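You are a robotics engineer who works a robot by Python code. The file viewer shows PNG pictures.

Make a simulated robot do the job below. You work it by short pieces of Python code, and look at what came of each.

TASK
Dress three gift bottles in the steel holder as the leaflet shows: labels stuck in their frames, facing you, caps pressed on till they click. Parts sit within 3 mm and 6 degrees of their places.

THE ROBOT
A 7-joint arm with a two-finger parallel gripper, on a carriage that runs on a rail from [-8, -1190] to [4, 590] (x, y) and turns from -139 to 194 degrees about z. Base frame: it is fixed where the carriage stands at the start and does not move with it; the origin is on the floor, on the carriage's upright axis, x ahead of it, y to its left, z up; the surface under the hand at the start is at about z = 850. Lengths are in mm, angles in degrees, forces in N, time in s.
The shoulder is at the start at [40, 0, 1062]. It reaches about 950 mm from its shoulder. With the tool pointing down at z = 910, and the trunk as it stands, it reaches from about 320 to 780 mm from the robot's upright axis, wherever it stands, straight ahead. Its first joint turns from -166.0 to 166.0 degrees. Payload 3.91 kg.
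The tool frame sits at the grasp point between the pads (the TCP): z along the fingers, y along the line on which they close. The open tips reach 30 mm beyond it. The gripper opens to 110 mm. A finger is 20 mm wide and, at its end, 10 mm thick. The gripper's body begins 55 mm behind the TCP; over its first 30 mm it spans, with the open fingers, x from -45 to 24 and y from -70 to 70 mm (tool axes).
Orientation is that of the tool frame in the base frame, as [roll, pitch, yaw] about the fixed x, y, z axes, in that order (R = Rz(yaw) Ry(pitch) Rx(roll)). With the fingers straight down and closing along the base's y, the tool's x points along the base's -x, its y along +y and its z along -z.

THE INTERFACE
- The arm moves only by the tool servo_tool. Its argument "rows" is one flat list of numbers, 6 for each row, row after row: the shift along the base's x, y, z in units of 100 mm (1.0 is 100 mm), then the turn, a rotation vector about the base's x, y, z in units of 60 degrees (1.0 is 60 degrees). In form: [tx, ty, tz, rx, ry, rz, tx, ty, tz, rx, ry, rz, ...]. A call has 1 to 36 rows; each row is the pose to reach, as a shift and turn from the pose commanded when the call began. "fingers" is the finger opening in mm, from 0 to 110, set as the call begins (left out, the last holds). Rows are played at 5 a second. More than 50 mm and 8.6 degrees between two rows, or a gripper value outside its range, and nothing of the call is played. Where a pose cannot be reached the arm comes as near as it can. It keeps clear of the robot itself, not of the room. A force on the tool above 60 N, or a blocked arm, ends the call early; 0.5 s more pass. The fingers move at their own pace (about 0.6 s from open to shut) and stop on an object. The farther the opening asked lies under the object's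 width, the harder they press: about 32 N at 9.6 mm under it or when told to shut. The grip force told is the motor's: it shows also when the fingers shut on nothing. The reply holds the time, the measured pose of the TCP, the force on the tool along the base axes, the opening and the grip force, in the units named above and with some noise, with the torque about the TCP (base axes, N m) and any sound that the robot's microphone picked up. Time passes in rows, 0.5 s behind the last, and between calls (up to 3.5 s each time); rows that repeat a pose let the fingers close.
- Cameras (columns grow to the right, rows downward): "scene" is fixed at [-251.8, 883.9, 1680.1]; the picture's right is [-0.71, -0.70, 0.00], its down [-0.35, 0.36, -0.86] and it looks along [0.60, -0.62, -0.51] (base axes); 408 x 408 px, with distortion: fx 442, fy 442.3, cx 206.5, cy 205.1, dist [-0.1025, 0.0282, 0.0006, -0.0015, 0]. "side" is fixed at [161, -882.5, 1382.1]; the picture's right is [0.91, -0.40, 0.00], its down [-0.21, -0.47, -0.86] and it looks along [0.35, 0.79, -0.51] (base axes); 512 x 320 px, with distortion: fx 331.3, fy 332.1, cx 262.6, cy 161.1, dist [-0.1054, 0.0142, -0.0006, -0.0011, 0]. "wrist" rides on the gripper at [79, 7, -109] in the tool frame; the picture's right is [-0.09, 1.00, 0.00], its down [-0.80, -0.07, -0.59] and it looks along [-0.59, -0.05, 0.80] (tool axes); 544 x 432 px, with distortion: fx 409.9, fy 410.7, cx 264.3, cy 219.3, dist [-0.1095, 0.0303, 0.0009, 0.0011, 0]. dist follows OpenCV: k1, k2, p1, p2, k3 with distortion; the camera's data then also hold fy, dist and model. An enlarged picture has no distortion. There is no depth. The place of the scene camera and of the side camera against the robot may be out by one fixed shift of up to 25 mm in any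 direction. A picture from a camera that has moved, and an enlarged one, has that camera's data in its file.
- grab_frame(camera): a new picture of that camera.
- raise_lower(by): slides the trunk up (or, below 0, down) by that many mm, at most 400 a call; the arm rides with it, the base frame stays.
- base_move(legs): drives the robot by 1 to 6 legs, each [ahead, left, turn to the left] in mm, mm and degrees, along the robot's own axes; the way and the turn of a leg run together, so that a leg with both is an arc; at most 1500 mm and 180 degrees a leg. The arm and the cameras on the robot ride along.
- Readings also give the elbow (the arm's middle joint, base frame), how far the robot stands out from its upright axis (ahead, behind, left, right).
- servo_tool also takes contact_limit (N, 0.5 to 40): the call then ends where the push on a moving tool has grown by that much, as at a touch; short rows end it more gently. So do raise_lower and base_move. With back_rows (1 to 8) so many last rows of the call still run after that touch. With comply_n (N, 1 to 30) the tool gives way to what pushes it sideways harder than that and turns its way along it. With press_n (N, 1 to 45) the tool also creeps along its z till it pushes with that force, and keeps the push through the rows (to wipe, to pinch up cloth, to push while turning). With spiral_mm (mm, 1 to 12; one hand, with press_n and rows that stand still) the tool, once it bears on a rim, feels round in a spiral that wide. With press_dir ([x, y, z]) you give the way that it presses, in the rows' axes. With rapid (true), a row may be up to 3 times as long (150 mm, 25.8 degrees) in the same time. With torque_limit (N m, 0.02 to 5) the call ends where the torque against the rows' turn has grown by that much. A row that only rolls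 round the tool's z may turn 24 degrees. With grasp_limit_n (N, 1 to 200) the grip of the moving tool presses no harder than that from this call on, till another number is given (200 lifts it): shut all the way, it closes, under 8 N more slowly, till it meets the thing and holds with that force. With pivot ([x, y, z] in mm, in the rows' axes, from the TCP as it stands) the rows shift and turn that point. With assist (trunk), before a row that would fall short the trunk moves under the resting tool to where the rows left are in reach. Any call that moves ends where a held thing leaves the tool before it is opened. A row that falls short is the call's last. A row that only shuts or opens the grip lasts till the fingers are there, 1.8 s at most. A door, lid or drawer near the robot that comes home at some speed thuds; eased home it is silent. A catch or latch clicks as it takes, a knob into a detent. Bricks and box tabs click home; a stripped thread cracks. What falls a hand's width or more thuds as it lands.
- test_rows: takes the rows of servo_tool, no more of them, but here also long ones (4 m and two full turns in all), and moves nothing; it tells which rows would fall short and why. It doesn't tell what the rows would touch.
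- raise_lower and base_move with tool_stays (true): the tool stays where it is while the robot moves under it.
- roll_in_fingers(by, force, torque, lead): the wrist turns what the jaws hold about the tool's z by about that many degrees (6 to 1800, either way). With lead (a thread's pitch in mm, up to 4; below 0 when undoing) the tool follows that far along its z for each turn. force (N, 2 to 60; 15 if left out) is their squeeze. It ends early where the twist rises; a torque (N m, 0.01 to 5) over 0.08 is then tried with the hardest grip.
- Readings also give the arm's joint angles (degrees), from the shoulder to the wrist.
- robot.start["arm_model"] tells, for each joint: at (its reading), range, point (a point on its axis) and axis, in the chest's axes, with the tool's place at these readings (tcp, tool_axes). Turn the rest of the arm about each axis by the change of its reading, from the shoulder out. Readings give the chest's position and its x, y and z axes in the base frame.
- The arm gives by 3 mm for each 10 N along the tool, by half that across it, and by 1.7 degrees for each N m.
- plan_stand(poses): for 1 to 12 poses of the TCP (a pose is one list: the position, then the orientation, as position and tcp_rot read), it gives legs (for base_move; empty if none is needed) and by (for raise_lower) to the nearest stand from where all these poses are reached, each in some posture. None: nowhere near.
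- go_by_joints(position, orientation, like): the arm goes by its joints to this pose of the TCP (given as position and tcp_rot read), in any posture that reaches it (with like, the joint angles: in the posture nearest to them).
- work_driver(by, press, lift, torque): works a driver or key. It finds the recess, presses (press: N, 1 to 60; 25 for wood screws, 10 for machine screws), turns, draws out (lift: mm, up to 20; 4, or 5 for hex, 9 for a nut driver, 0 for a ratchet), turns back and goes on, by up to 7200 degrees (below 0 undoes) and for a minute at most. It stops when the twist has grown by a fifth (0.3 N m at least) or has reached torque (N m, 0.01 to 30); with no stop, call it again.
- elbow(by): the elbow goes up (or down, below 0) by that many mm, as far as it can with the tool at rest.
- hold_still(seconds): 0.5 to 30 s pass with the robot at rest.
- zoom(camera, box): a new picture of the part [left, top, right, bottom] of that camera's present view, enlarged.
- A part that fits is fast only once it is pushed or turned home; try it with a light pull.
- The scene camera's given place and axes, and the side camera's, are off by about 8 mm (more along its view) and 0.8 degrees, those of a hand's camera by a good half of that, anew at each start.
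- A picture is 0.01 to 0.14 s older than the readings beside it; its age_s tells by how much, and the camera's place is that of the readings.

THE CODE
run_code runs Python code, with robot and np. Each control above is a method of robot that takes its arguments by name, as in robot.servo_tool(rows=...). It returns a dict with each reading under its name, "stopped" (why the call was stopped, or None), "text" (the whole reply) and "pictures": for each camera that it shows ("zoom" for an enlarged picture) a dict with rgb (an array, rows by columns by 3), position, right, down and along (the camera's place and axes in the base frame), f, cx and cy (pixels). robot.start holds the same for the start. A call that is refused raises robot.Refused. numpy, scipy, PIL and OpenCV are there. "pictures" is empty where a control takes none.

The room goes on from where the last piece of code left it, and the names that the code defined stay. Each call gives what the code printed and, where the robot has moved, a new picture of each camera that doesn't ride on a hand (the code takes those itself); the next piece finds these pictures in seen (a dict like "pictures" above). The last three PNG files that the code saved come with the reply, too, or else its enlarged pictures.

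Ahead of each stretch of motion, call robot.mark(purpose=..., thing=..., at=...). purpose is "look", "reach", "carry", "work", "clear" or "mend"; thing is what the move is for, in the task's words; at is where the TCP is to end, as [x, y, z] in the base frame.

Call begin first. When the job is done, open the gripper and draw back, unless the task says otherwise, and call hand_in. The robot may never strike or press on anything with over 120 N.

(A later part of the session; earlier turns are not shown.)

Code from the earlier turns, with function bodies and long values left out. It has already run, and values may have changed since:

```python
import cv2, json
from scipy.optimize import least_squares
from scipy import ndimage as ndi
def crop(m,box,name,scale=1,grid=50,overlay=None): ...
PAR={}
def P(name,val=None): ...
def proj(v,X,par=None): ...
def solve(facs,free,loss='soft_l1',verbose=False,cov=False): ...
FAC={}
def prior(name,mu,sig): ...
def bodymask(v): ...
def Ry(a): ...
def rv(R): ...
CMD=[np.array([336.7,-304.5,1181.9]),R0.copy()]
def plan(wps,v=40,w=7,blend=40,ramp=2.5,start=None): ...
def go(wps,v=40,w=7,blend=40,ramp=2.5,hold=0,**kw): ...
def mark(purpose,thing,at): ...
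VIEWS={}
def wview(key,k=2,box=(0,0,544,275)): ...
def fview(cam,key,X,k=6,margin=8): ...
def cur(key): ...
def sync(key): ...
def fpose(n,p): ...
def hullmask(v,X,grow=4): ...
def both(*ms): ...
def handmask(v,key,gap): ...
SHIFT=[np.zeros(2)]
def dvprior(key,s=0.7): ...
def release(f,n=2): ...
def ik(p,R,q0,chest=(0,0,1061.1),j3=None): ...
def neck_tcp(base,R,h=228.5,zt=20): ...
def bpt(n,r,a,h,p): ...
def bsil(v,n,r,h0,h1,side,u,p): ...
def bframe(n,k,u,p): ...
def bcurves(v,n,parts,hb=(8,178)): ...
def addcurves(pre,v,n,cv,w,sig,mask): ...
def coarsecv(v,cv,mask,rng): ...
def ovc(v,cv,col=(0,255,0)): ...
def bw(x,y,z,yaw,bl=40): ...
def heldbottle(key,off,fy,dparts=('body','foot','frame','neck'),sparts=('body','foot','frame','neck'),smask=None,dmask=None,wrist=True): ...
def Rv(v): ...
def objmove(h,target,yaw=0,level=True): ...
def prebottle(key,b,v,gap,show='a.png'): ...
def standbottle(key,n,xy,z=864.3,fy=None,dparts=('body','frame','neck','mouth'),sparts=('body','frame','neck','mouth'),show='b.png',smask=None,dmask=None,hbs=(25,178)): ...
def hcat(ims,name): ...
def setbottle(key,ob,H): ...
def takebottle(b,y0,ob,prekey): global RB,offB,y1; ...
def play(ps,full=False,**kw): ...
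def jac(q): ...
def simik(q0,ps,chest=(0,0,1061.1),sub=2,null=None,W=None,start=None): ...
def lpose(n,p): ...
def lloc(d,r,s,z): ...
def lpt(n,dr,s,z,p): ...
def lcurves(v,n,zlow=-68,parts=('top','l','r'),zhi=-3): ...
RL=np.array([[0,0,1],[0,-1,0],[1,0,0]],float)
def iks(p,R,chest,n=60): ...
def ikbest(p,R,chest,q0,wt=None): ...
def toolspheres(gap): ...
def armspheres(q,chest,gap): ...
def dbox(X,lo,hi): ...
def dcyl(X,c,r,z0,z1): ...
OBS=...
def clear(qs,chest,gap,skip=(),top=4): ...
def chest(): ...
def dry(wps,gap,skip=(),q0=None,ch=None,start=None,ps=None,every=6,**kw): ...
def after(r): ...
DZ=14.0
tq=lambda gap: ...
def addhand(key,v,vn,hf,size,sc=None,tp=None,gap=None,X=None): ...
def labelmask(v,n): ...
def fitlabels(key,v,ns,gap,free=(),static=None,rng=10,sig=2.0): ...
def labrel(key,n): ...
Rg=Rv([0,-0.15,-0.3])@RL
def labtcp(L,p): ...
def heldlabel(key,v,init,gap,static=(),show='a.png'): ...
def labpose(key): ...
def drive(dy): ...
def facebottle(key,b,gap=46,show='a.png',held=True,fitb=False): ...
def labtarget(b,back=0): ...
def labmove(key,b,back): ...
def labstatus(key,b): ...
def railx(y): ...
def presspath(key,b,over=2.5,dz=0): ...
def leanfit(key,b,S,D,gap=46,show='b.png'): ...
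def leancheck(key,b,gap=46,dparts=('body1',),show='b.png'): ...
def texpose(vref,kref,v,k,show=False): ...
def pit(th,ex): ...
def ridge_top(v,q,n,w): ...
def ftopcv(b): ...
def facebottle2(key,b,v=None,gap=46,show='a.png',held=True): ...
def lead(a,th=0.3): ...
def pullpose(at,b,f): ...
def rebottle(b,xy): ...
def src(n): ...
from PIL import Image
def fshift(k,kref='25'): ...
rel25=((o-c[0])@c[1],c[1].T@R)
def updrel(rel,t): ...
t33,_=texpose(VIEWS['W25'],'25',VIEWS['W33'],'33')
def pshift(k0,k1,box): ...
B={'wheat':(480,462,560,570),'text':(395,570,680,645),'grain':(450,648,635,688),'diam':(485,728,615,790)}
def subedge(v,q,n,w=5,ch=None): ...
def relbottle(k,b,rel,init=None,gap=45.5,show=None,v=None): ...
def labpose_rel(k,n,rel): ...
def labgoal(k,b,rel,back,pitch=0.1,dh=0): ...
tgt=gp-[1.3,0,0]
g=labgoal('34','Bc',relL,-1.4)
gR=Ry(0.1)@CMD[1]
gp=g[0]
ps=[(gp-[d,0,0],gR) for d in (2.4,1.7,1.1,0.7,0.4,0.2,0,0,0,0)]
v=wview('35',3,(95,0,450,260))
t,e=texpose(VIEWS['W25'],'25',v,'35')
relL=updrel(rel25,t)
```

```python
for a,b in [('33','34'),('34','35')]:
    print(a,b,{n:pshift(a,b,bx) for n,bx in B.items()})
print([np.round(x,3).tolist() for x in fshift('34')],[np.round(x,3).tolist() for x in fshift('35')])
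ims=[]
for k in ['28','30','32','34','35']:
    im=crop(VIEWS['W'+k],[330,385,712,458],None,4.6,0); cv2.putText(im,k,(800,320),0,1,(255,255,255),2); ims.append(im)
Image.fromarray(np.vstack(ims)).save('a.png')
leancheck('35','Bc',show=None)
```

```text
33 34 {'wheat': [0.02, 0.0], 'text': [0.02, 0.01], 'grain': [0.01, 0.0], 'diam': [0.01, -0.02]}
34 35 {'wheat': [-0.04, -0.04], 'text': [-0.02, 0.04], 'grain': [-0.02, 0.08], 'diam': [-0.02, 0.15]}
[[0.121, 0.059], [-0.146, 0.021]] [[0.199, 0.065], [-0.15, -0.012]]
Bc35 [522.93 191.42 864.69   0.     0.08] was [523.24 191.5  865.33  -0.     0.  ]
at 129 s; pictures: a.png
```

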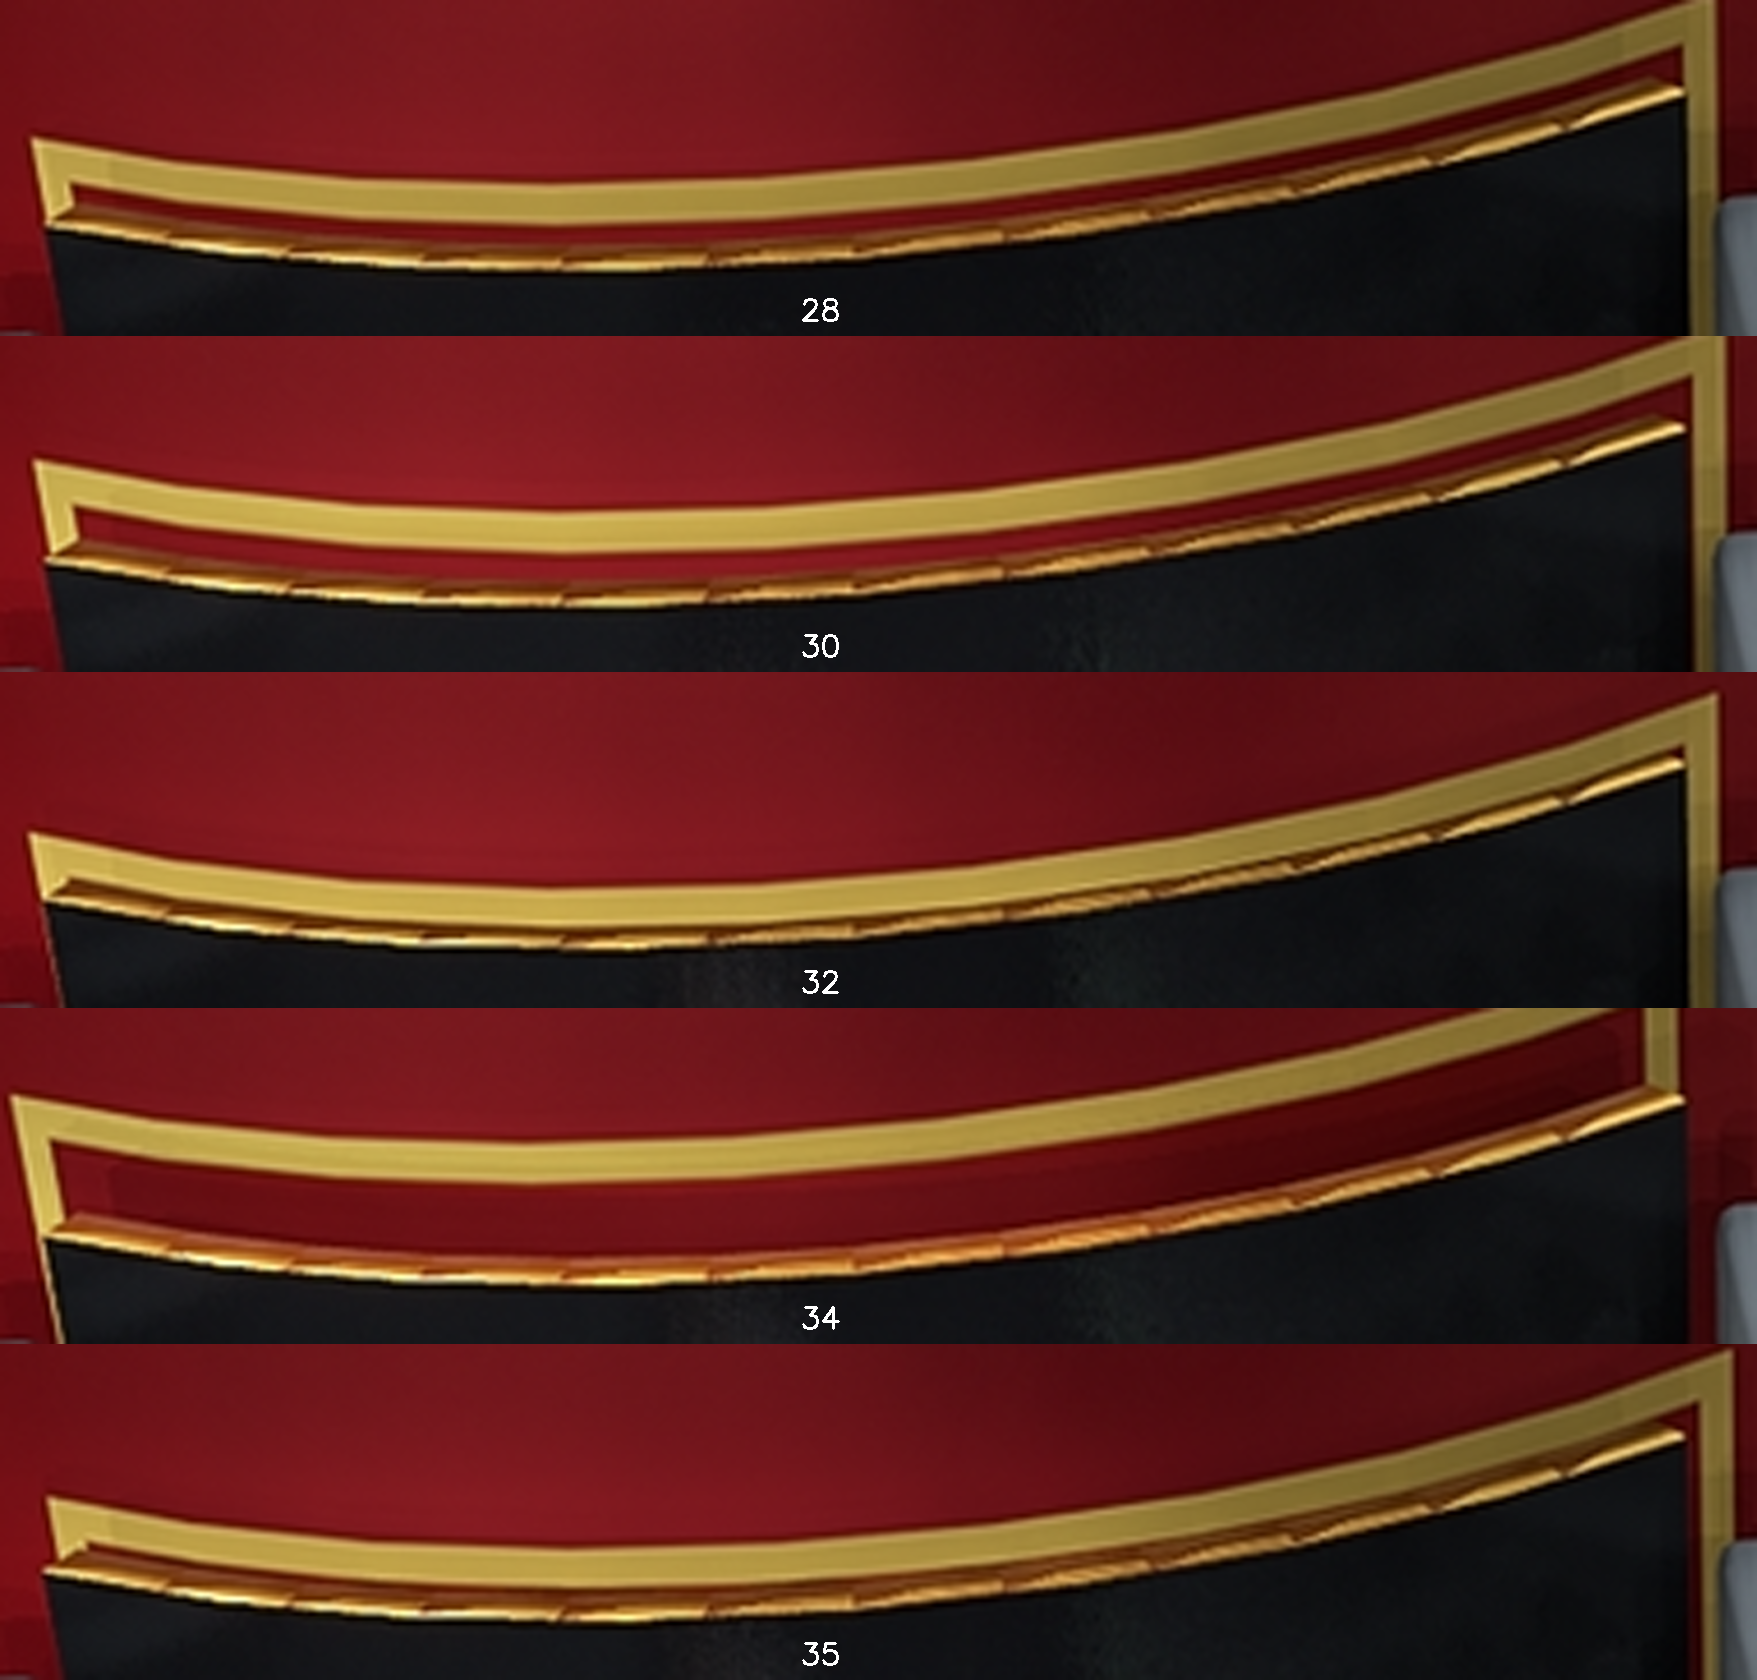

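```python
gp=CMD[0]+[0.6,-0.35,-0.2]; gR=CMD[1].copy(); p0=CMD[0].copy()
ps=[(p0+(gp-p0)*f,gR) for f in (0.4,0.8,1,1,1,1,1)]
mark('work','label 1: press on',gp)
r=play(ps)
v=wview('36',3,(95,0,450,260))
t,e=texpose(VIEWS['W25'],'25',v,'36'); print(t,e); relL=updrel(rel25,t)
relbottle('36','Bc',relL,show=None)
print({n:pshift('35','36',bx) for n,bx in B.items()},[np.round(x,3).tolist() for x in fshift('36')])
leancheck('36','Bc',show=None)
ims=[]
for k in ['32','35','36']:
    im=crop(VIEWS['W'+k],[330,385,712,458],None,4.6,0); cv2.putText(im,k,(800,320),0,1,(255,255,255),2); ims.append(im)
Image.fromarray(np.vstack(ims)).save('a.png')
```

```text
t 130.9 pos [ 461.4  192.6 1004.7] err [-0.19  0.08 -0.2 ] [ 0.05 -0.15  0.12] F [-0.7, 0.3, -0.3] M [0.04, 0.04, 0.03] gap 45.9 grip 4.1 q [-61, 38, -5, 126, -120, 79, -12] stop None
   extra {'mean force': [-0.88, 0.74, -0.2], "joints allow a turn about the tool's z of": [210.0, -170.0]}
[-0.08 -0.01  0.76  0.14 -0.65 -0.16] 0.0064321086
36 tips up/low [-0.63 -0.63 -0.73 -0.71] label top [-1.36 -1.48 -1.1 ] bottom [-0.92 -0.92 -0.62] top h 152.8 rel rot [ 0.03  0.33 -0.55]
{'wheat': [-0.07, -0.06], 'text': [-0.06, 0.12], 'grain': [-0.05, 0.19], 'diam': [-0.05, 0.35]} [[0.185, 0.09], [-0.165, -0.007]]
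Bc36 [522.94 191.62 864.65   0.11   0.09] was [523.24 191.5  865.33  -0.     0.  ]
at 131 s; pictures: scene, side, a.png
```

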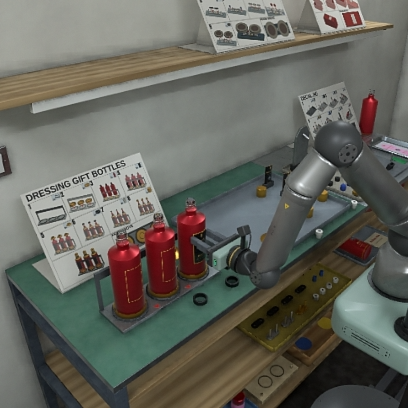

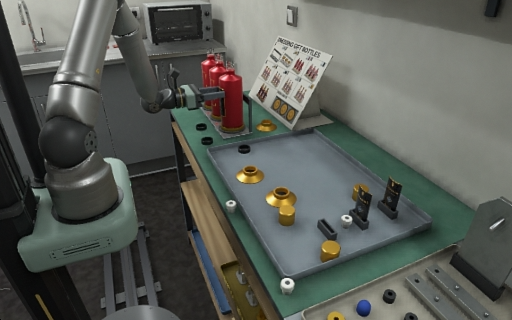

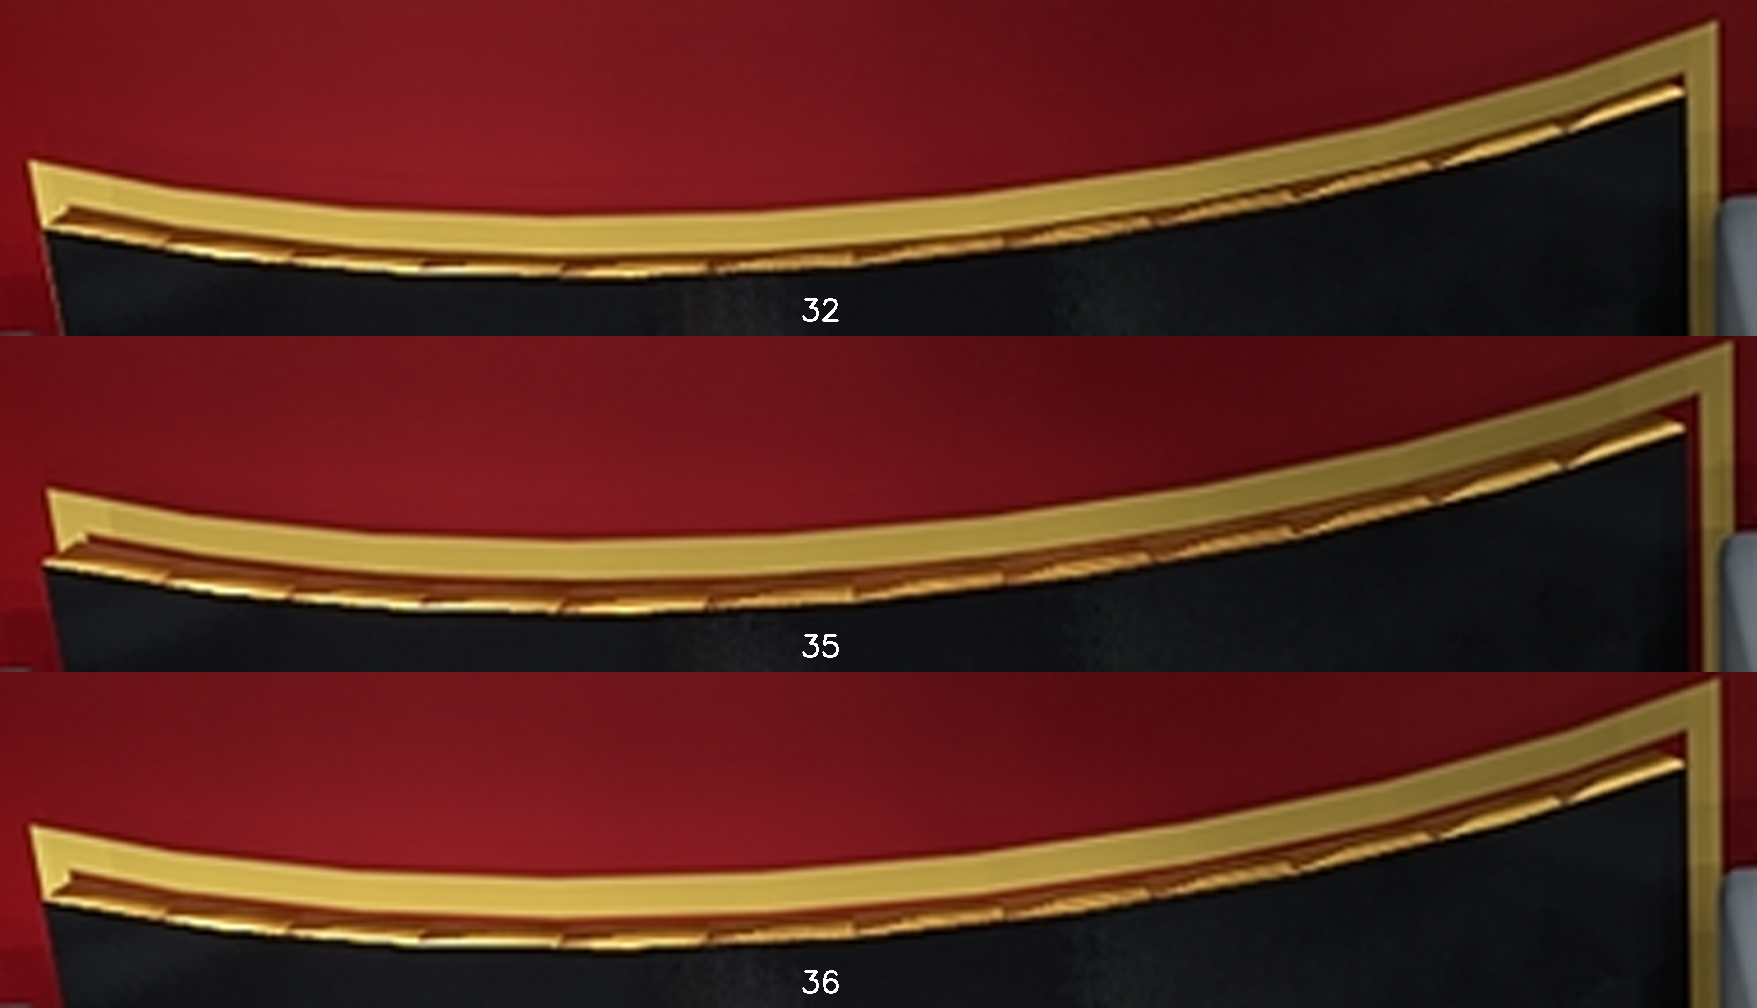

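```python
def status(k,b='Bc',prev=None,gap=45.6):
    global relL
    v=wview(k,3,(95,0,450,260))
    t,e=texpose(VIEWS['W'+REFK],REFK,v,k); print('in fingers',t,round(float(e),4)); relL=updrel(relREF,t)
    relbottle(k,b,relL,gap=gap)
    ims=[]
    for kk in ([prev] if prev else [])+[k]:
        im=crop(VIEWS['W'+kk],[330,385,712,458],None,4.6,0); cv2.putText(im,kk,(800,320),0,1,(255,255,255),2); ims.append(im)
    Image.fromarray(np.vstack(ims)).save('a.png')
REFK='25'; relREF=rel25
p0=CMD[0].copy(); gR=CMD[1].copy(); gp=p0+[-0.55,0,0]
mark('work','light pull on the label',gp)
r=play([(p0+(gp-p0)*f,gR) for f in (0.35,0.7,1,1,1,1,1,1)])
status('37',prev='36')
print({n:pshift('36','37',bx) for n,bx in B.items()})
```

```text
t 132.6 pos [ 461.4  192.5 1004.7] err [ 0.36 -0.02 -0.2 ] [ 0.05 -0.15  0.22] F [-0.6, 0.2, -0.5] M [0.04, 0.01, 0.04] gap 45.9 grip 3.7 q [-61, 38, -5, 126, -120, 79, -12] stop None
   extra {'mean force': [-0.58, 0.89, -0.75], "joints allow a turn about the tool's z of": [210.0, -170.0]}
in fingers [-0.08 -0.01  0.76  0.14 -0.66 -0.16] 0.0067
37 tips up/low [-0.59 -0.59 -0.68 -0.67] label top [-1.35 -1.47 -1.09] bottom [-0.87 -0.87 -0.57] top h 152.81 rel rot [ 0.03  0.36 -0.5 ]
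{'wheat': [-0.01, -0.01], 'text': [-0.01, 0.01], 'grain': [-0.01, 0.01], 'diam': [-0.01, 0.03]}
at 133 s; pictures: scene, side, a.png
```

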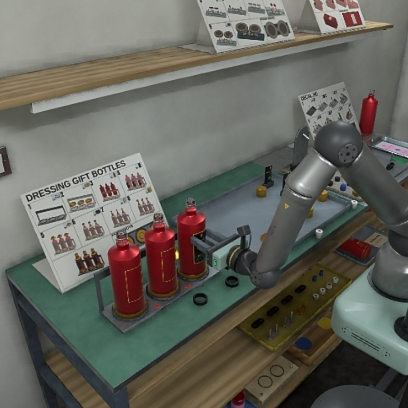

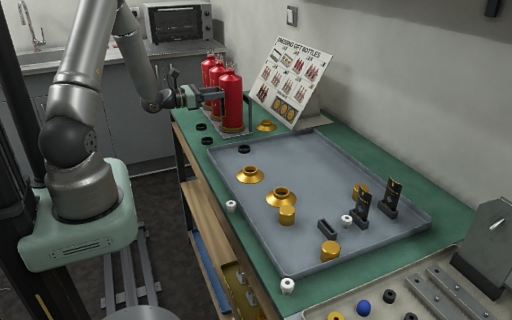

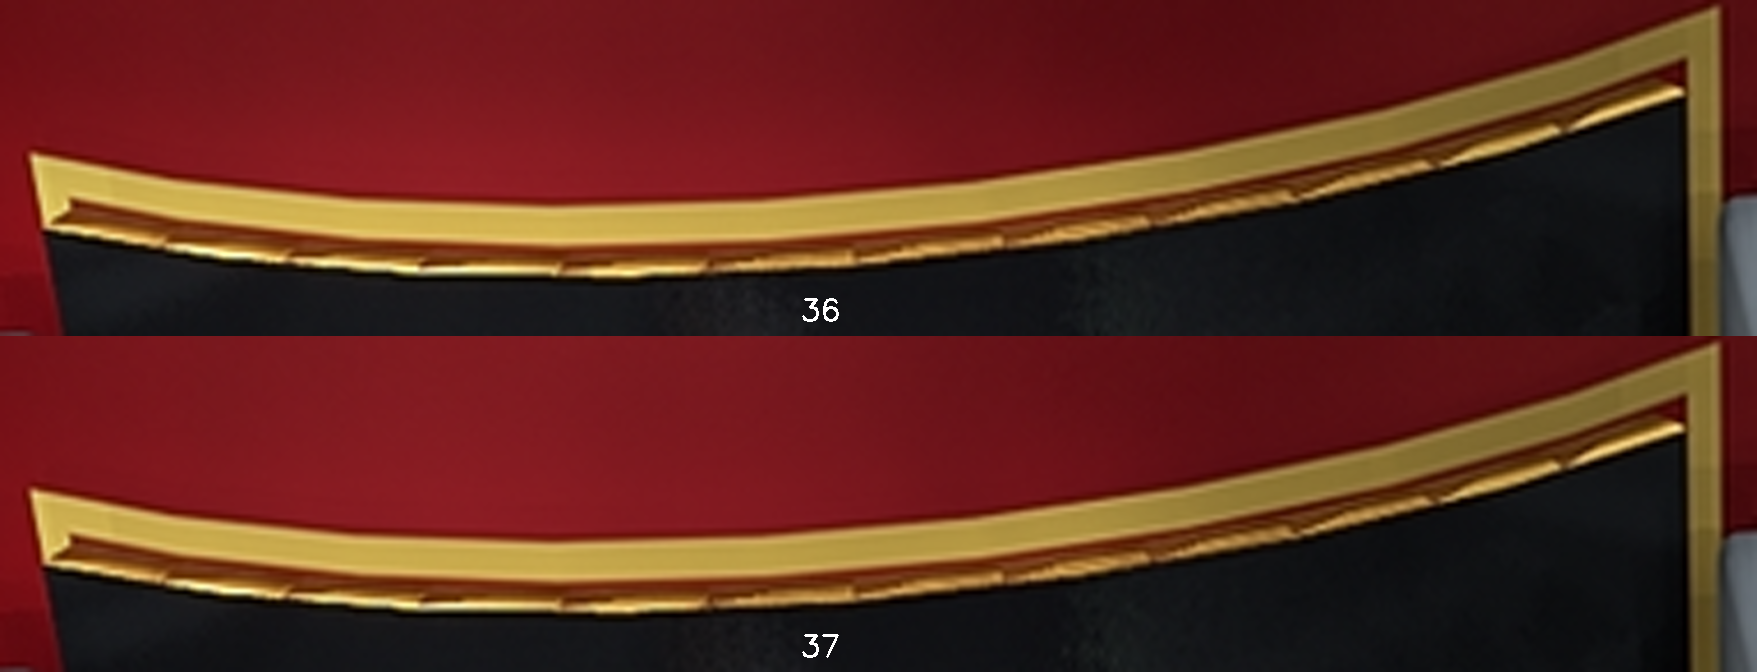

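```python
p0=CMD[0].copy(); gR=CMD[1].copy(); gp=p0+[-0.55,0,0]
mark('work','light pull on the label',gp)
r=play([(p0+(gp-p0)*f,gR) for f in (0.35,0.7,1,1,1,1,1,1)])
status('38',prev='37')
print({n:pshift('37','38',bx) for n,bx in B.items()})
```

```text
t 134.3 pos [ 459.8  192.4 1005.6] err [-0.69 -0.12  0.7 ] [ 0.1  -0.15  0.12] F [1.5, 1.8, 0.1] M [0.05, -0.03, 0.04] gap 45.9 grip 4.1 q [-61, 38, -5, 126, -120, 79, -12] stop None
   extra {'mean force': [0.89, 1.13, 0.0], "joints allow a turn about the tool's z of": [210.0, -170.0]}
in fingers [-0.1  -0.02  0.78  0.16 -0.63 -0.13] 0.0065
38 tips up/low [-0.57 -0.59 -0.65 -0.67] label top [-1.34 -1.46 -1.09] bottom [-0.87 -0.88 -0.6 ] top h 152.81 rel rot [ 0.01  0.35 -0.5 ]
{'wheat': [-0.01, 0.08], 'text': [-0.08, 0.02], 'grain': [-0.1, 0.0], 'diam': [-0.14, -0.05]}
at 134 s; pictures: scene, side, a.png
```

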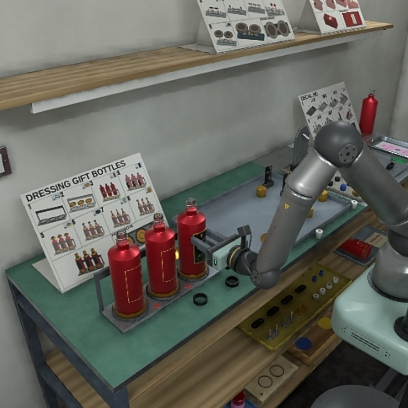

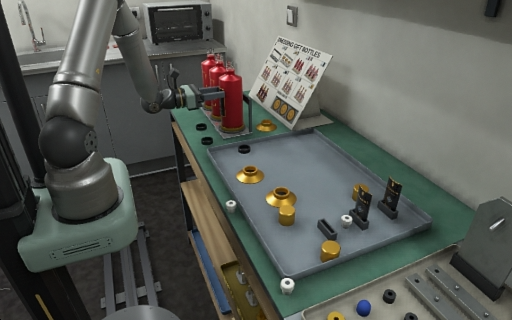

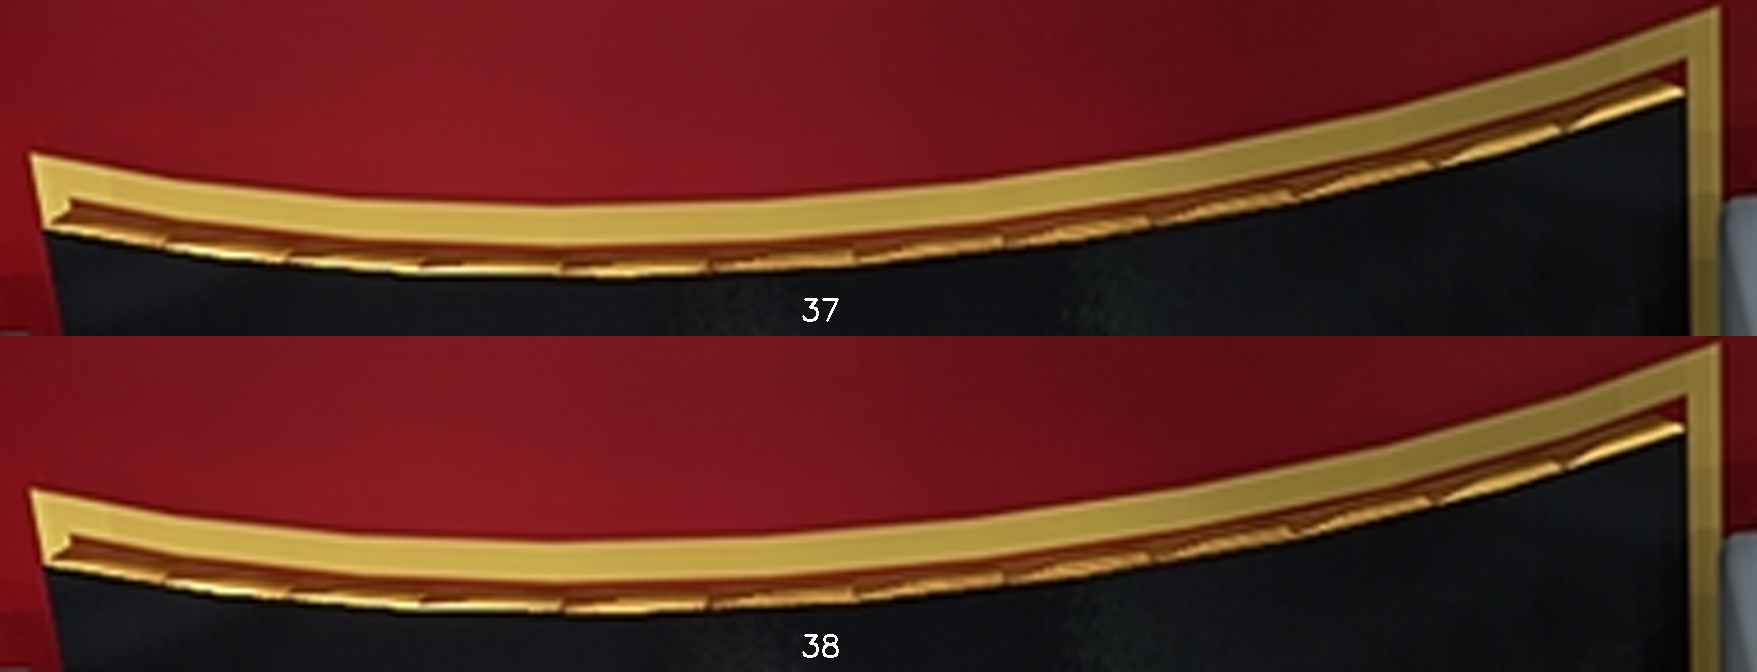

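```python
mark('clear','label 1',[425,192.5,1004.9])
r=release(54,1)
r=go([((425,192.5,1004.9),RL)],v=14,ramp=2)
v=wview('39',3,(95,0,450,260)); crop(v,[0,0,3000,3000],'a.png',1.2,100)
leancheck('39','Bc',gap=54,dparts=('body',))
```

```text
t 134.9 pos [ 459.7  192.5 1005.6] err [-0.79 -0.02  0.7 ] [ 0.13 -0.24 -0.38] F [-0.3, 0.5, -0.4] M [0.03, 0.0, -0.02] gap 53.5 grip 0.1 q [-62, 38, -5, 126, -120, 79, -12] stop None
   extra {'mean force': [0.09, 0.54, -0.01], "joints allow a turn about the tool's z of": [210.0, -170.0]}
t 136.3 pos [ 425.7  191.7 1004.5] err [ 0.7 -0.8 -0.4] [ 0.09 -0.29 -0.3 ] F [0.1, 0.0, -0.1] M [-0.01, 0.01, -0.02] gap 53.5 grip 0.1 q [-64, 36, -3, 130, -117, 82, -11] stop None
   extra {"joints allow a turn about the tool's z of": [190.0, -170.0]}
Bc39 [522.23 191.46 864.57   0.04   0.26] was [523.24 191.5  865.33  -0.     0.  ]
at 136 s; pictures: scene, side, a.png, b.png
```

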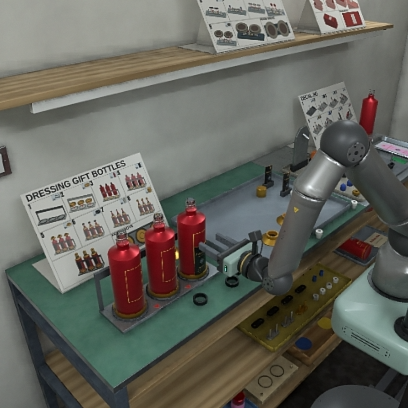

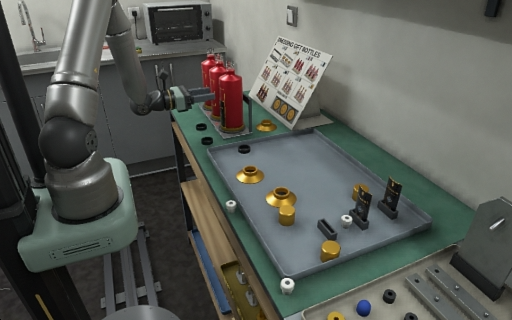

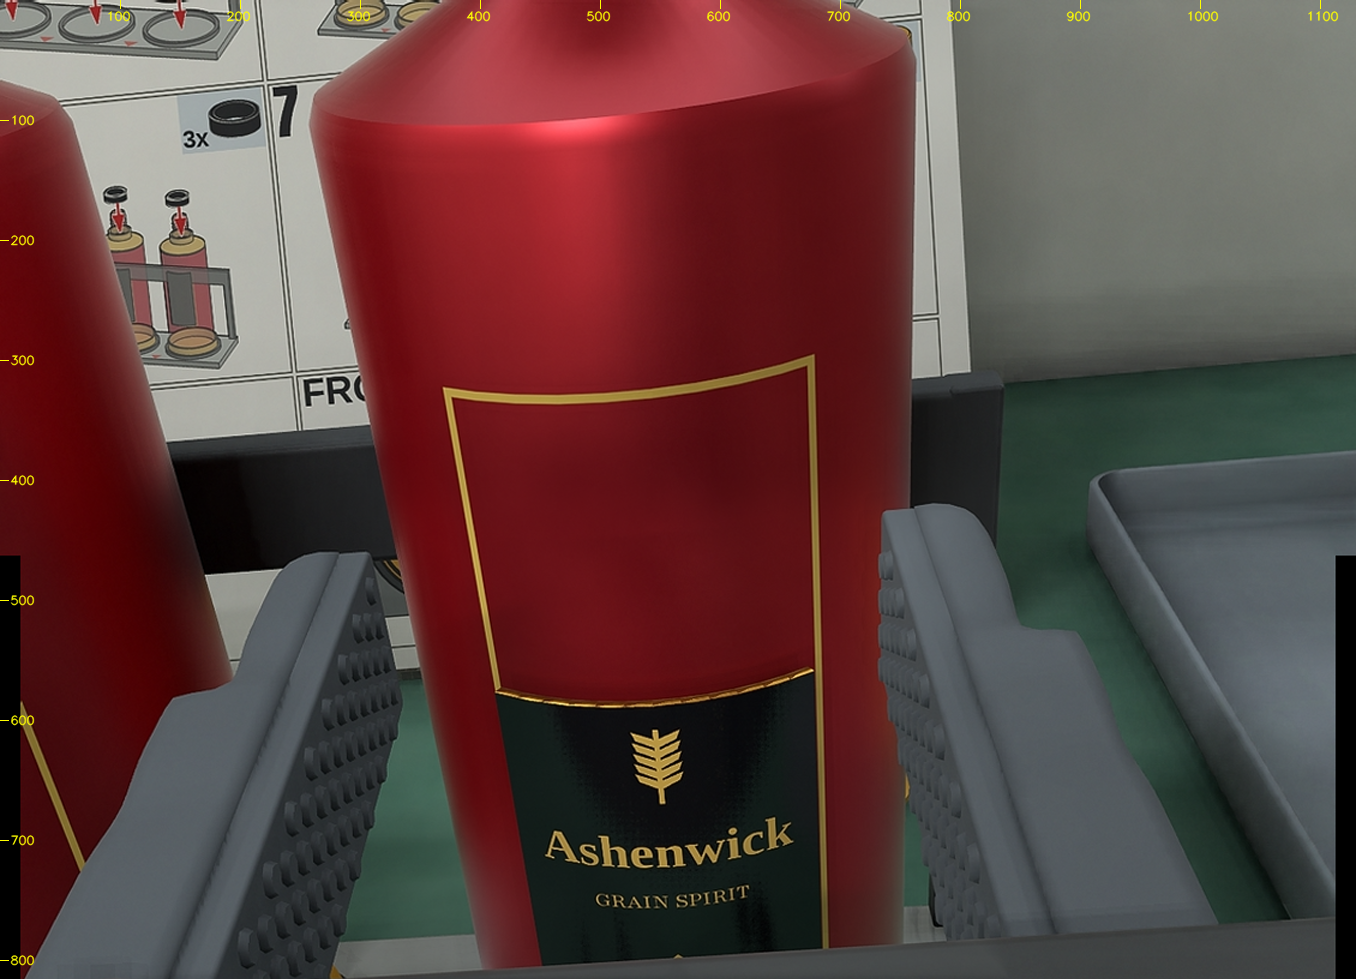

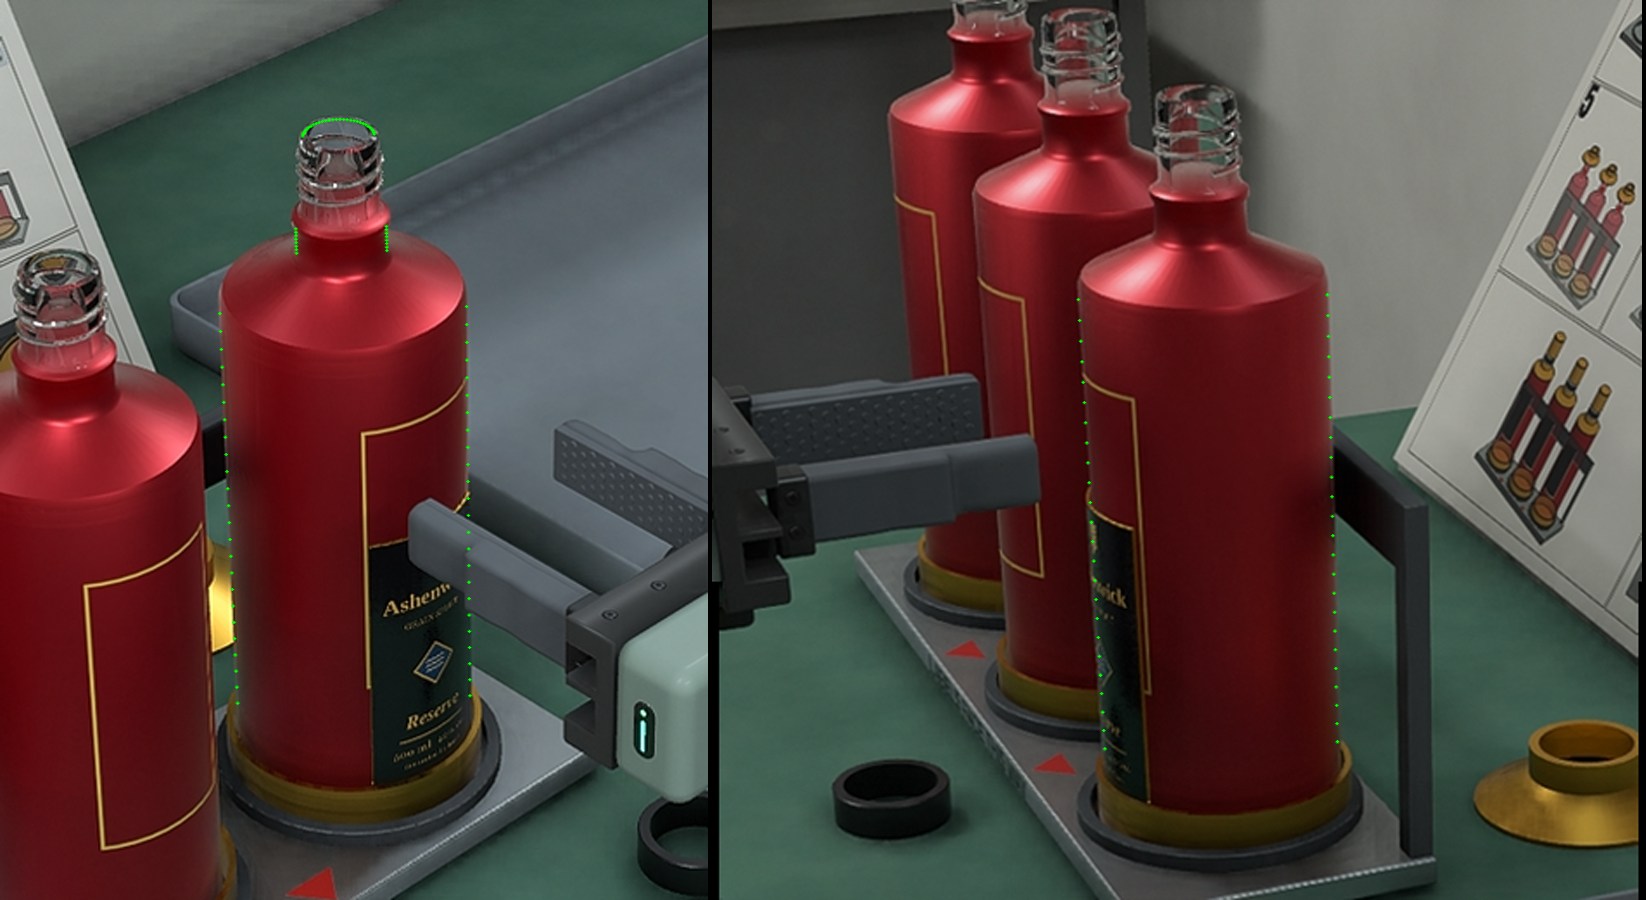

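```python
X=np.array([[488,191.5+s*40,z] for s in(-1,1) for z in(855,985)],float)
ims=[]
for cam in('scene','side'):
    v=fview(cam,'39z',X,6,4); ims.append(crop(v,[0,0,3000,3000],None,1000/v['rgb'].shape[0],0))
hcat(ims,'b.png')
for k in ['36','37','38']: print(k,[np.round(x,3).tolist() for x in fshift(k)])
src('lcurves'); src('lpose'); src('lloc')
print(Rg, DZ)
```

```text
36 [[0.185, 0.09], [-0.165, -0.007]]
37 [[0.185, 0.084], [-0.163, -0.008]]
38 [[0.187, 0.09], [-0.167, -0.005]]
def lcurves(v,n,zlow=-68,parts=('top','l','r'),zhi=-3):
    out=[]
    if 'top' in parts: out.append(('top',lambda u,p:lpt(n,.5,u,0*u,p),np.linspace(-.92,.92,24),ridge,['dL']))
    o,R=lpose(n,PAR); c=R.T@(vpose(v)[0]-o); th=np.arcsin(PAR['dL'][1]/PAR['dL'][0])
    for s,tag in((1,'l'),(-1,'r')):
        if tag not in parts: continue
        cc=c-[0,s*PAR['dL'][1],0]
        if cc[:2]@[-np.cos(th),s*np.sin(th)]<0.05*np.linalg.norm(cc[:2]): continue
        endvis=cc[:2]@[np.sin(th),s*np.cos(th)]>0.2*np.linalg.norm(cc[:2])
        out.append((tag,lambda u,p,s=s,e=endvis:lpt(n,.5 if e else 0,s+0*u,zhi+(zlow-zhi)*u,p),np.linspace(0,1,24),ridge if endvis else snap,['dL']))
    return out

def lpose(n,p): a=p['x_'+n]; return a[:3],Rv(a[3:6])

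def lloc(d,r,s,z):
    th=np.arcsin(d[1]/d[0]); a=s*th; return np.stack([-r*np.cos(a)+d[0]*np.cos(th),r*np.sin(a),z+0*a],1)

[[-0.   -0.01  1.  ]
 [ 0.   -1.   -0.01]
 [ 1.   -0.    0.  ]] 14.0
at 136 s; pictures: b.png
```

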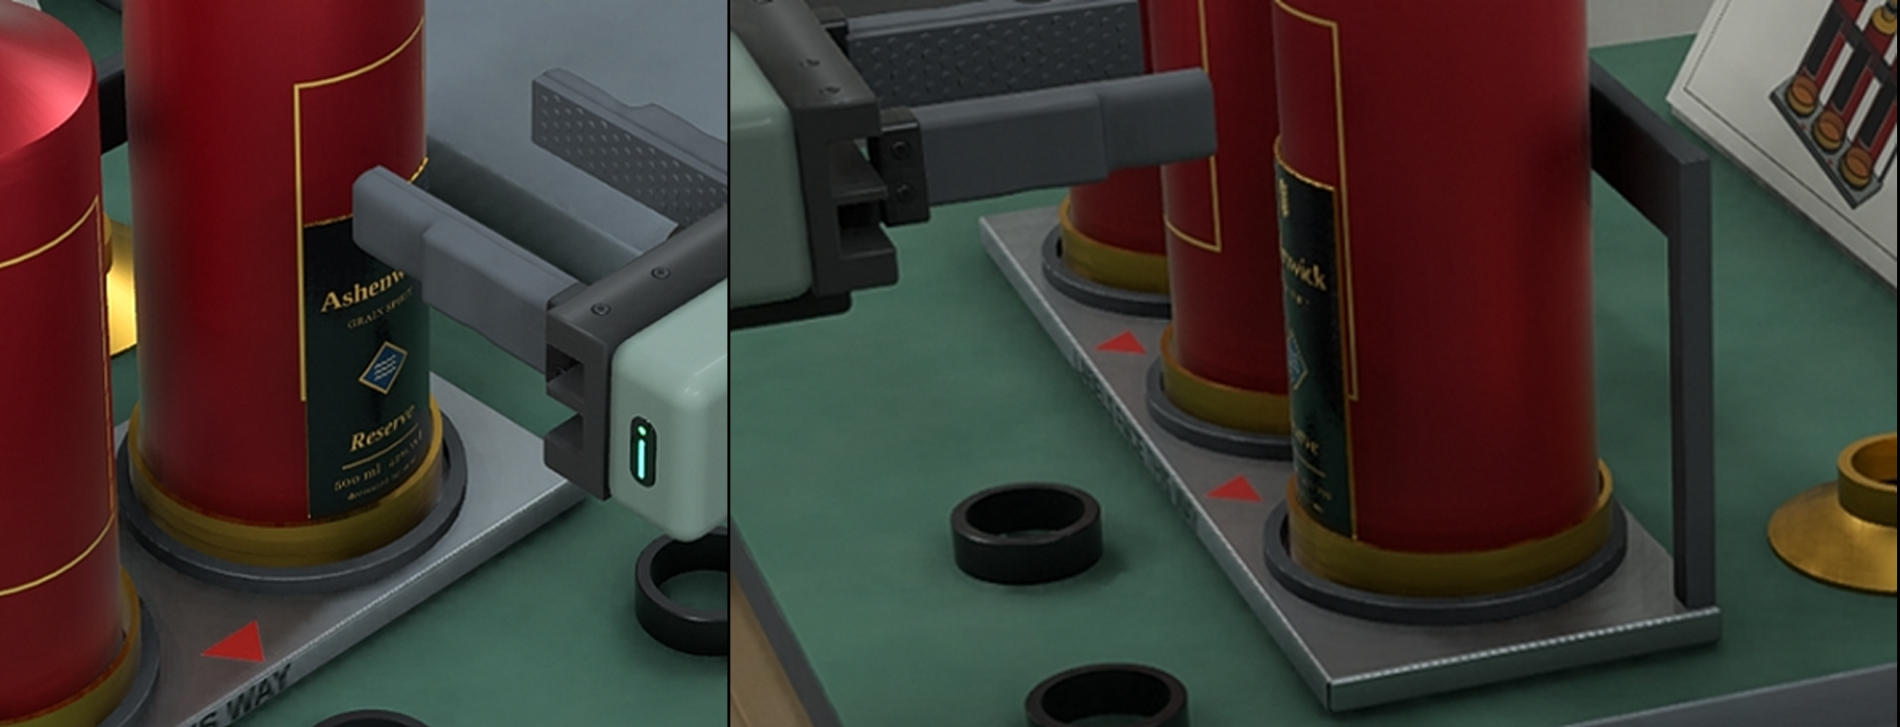

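```python
k='39'; v=VIEWS['W39']
rebottle('Bc',[522.9,191.45])
m=handmask(v,k,53.5)
cv=bcurves(v,'Bc',['body','frame'],(110,178)); cv=[c for c in cv if c[0]!='f3']
o0,R0b=labtarget('Bc'); P('x_L1d',np.r_[o0-[0,0,45.5],rv(R0b)])
lm=hullmask(v,np.vstack([lpt('L1d',0,np.linspace(-1,1,9),z,PAR) for z in(0,-96)]),8); mm=both(m,lm)
SHIFT[0]=coarsecv(v,cv,mm,14)
for w in (8,5,3):
    addcurves('b_W39_',v,'Bc',cv,w,2.0,mm); SHIFT[0]=np.zeros(2); solve(list(FAC.values()),['dv_39'])
print('vis-cmd',cur(k)[0]-CMD[0],rv(cur(k)[1]@CMD[1].T))
FAC['p_L1d']=prior('x_L1d',PAR['x_L1d'].copy(),[2,2,5,1,1,3])
VS=[('W39',v,m,1.0),('S39',VIEWS['S39z'],handmask(VIEWS['S39z'],k,53.5),1.5),('D39',VIEWS['D39z'],None,1.5)]
for w in (9,4,3):
    for vn,vv,mk,sg in VS: addcurves('l_%s_L1d'%vn,vv,'L1d',lcurves(vv,'L1d',-90 if vn!='W39' else -45),w if vn=='W39' else min(w,5),sg,mk)
    solve(list(FAC.values()),['x_L1d'])
o,R=lpose('L1d',PAR); print(PAR['x_L1d'],'vs place top',(o-o0)@R0b,'bottom',(o+R@[0,0,-96.3]-o0-R0b@[0,0,-96.3])@R0b,rv(R0b.T@R))
hcat([crop(vv,[0,0,3000,3000] if vn!='W39' else [300,250,800,816],None,900/(vv['rgb'].shape[0] if vn!='W39' else 566),0,ovc(vv,lcurves(vv,'L1d',-90))) for vn,vv,mk,sg in VS],'a.png')
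print(PAR['dO'] if 'dO' in PAR else [k for k in PAR if k.startswith('d')and not k.startswith('dv')])
```

```text
vis-cmd [ 0.27 -0.22 -0.46] [ 0.12 -0.28 -0.37]
[489.44 191.99 975.6    0.06   1.19   0.39] vs place top [  1.07   0.11 -42.25] bottom [ -0.92   0.17 -42.23] [0.05 1.18 1.13]
[43.7  41.51 16.97]
at 136 s; pictures: a.png
```

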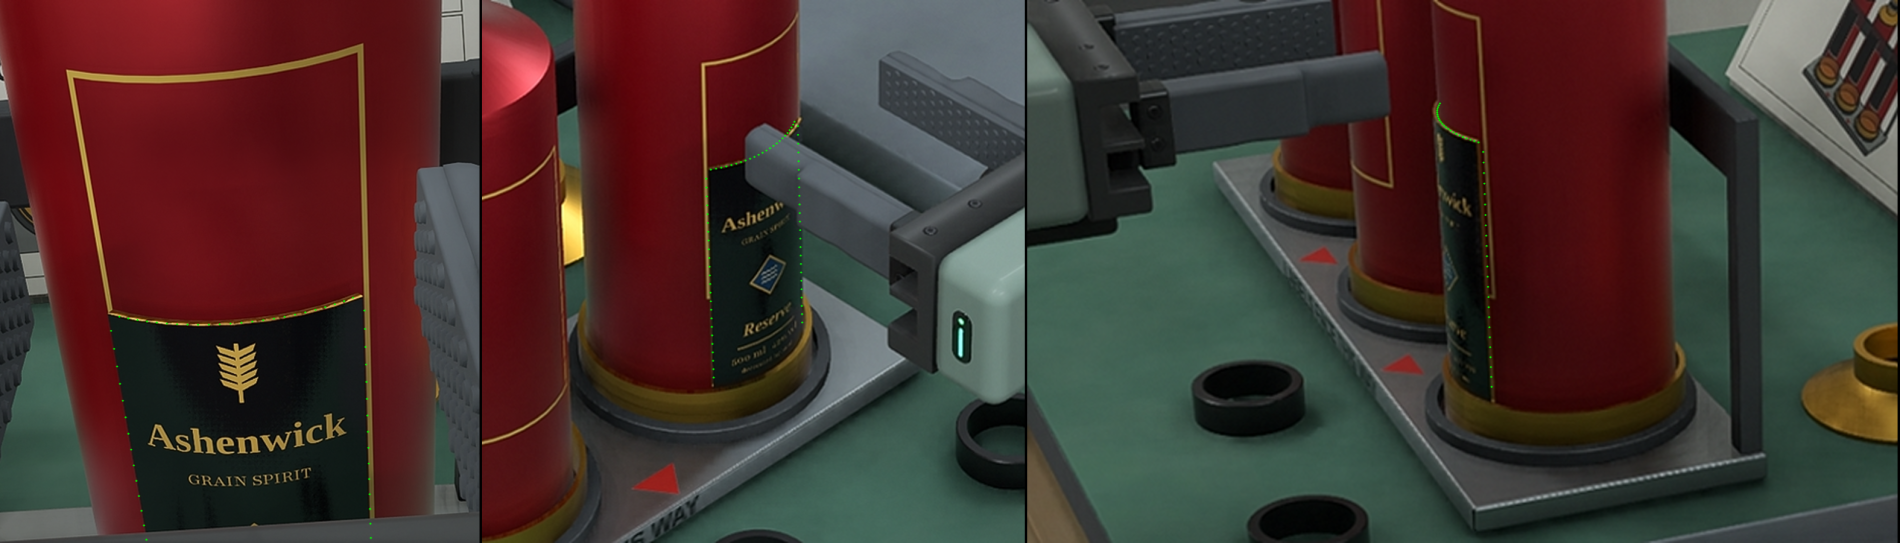

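```python
def texpose2(v,k,a0=None,kref='25'):
    vref=VIEWS['W'+kref]; n='Lh'+kref; cr=cur(kref); c=cur(k)
    s,zz=np.meshgrid(np.linspace(-.88,.88,170),np.linspace(-4,-58,220)); X=lpt(n,0,s.ravel(),zz.ravel(),PAR)
    Xt=(X-cr[0])@cr[1]; ctr=np.array([0,0,28.2])
    q=proj(vref,X); ok=bodymask(vref)(q+[0,25]); Xt=Xt[ok]; q=q[ok]
    def G(v,sg):
        im=v['rgb'].astype(np.float32); g=im[...,0]-im[...,2]; s=v['f']/1230
        g=cv2.GaussianBlur(g,(0,0),1.0*s); loc=cv2.dilate(g,np.ones((int(15*s),int(15*s)))); g=np.clip(g/np.maximum(loc,60),0,1)
        return cv2.GaussianBlur(g,(0,0),sg*s) if sg else g
    a=np.zeros(6) if a0 is None else np.array(a0,float)
    for sg in (6,3,0):
        g0=ndi.map_coordinates(G(vref,sg),[q[:,1],q[:,0]],order=1); g1=G(v,sg)
        def f(a):
            Y=(Xt-ctr)@Rv(a[3:]).T+ctr+a[:3]; qq=proj(v,Y@c[1].T+c[0]); return ndi.map_coordinates(g1,[qq[:,1],qq[:,0]],order=1)-g0
        s=least_squares(f,a,x_scale=[.1]*6,loss='soft_l1',f_scale=0.1,max_nfev=25,jac=lambda a:np.stack([(f(a+np.eye(6)[i]*.02)-f(a-np.eye(6)[i]*.02))/.04 for i in range(6)],1)); a=s.x
    return a,float(np.sqrt(np.mean(s.fun**2)))
def rel2t(rel):
    ctr=np.array([0,0,28.2]); Q=rel[1]@rel25[1].T; return np.r_[rel[0]-ctr-Q@(rel25[0]-ctr),rv(Q)]
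def relof(k,n): o,R=lpose(n,PAR); c=cur(k); return ((o-c[0])@c[1],c[1].T@R)
def overlaps(rel):
    d=PAR['dL']; X=np.vstack([lloc(d,d[0],np.array([s*1.]),z) for s in(1,-1) for z in(-3.3,-23.3)])@rel[1].T+rel[0]
    print('overlap left up/low, right up/low',np.round(30-X[:,2],2),'y',np.round(X[:,1],2),'top x',round(rel[0][0],2)); return 30-X[:,2]
overlaps(rel25); overlaps(updrel(rel25,t33))
o,R=lpose('L1d',PAR); Rgd=R@RL
tg=o+R@np.array([0.65-30,0,-13.3]); print(tg,rv(Rgd@RL.T))
sync('39')
pre=tg-Rgd[:,2]*1.2
wps=[(pre-Rgd[:,2]*14,Rgd,12),(pre,Rgd)]
dry(wps,53.5,skip=('Bc',),v=16,ramp=2.5)
print(list(OBS))
```

```text
overlap left up/low, right up/low [1.88 1.87 1.79 1.79] y [-22.82 -22.88  22.72  22.67] top x 13.32
overlap left up/low, right up/low [1.07 1.23 0.86 1.03] y [-22.85 -22.85  22.69  22.69] top x 13.24
[459.82 191.8  962.91] [0.06 1.19 0.39]
sync [ 0.27 -0.22 -0.46] [ 0.12 -0.28 -0.37]
rows 7 maxerr 0.0 max dq [1. 2. 0. 1. 1. 1. 1.] margin 17.1
    [ -64   37   -3  130 -118   82  -11] [ 154   93 1344]
    [ -61   43   -5  126 -122   80   -7] [ 181  112 1313]
    [ -61   43   -5  126 -122   80   -7] [ 181  112 1313]
  clear [('Bb', (45, 6, 'hand')), ('R2', (60, 6, 'hand')), ('bench', (64, 6, 'hand')), ('R1', (67, 6, 'hand'))]
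['bench', 'shelf', 'wall', 'rail', 'postR', 'holder', 'next', 'next2', 'leaflet', 'Ba', 'Bb', 'Bc', 'P1', 'P2', 'P3', 'C1', 'C2', 'C3', 'K1', 'K2', 'K3', 'R1', 'R2', 'R3', 'L1', 'stand1', 'L2', 'stand2', 'L3', 'stand3', 'trayF', 'trayL']
at 136 s; pictures: none, as the robot has not moved
```

```python
Rgd=Rv([0.05,1.0,-0.4])@RL
tg=o+Rv([0.05,1.0,-0.4])@np.array([0.65-30,0,-13.3]); pre=tg-Rgd[:,2]*1.2
mark('mend','label 1: grip it anew',tg)
r=go([(pre-Rgd[:,2]*14,Rgd,12),(pre,Rgd)],v=16,ramp=2.5,fingers=52.0)
v=wview('40',3,(95,0,450,260))
t,e=texpose2(v,'40',rel2t(relof('40','L1d'))); print(t,e); relL=updrel(rel25,t); overlaps(relL)
relbottle('40','Bc',relL,gap=52,show=None) if False else None
P('x_Lh40',labpose('40'))
crop(v,[0,0,3000,3000],'a.png',1.2,100,ovc(v,lcurves(v,'Lh40')))
```

```text
t 138.5 pos [458.4 191.1 963.8] err [-0.27 -1.11  0.96] [-0.16 -0.01 -0.4 ] F [-0.3, -0.7, -0.6] M [0.0, -0.01, 0.02] gap 51.4 grip 0.1 q [-61, 44, -5, 125, -120, 80, -8] stop None
   extra {"joints allow a turn about the tool's z of": [210.0, -180.0]}
[-0.3   0.    2.25 -0.5   0.53 -0.1 ] 0.012820960022509098
overlap left up/low, right up/low [-0.49 -0.67 -0.17 -0.35] y [-22.84 -22.86  22.7   22.69] top x 13.02
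at 139 s; pictures: scene, side, a.png
```

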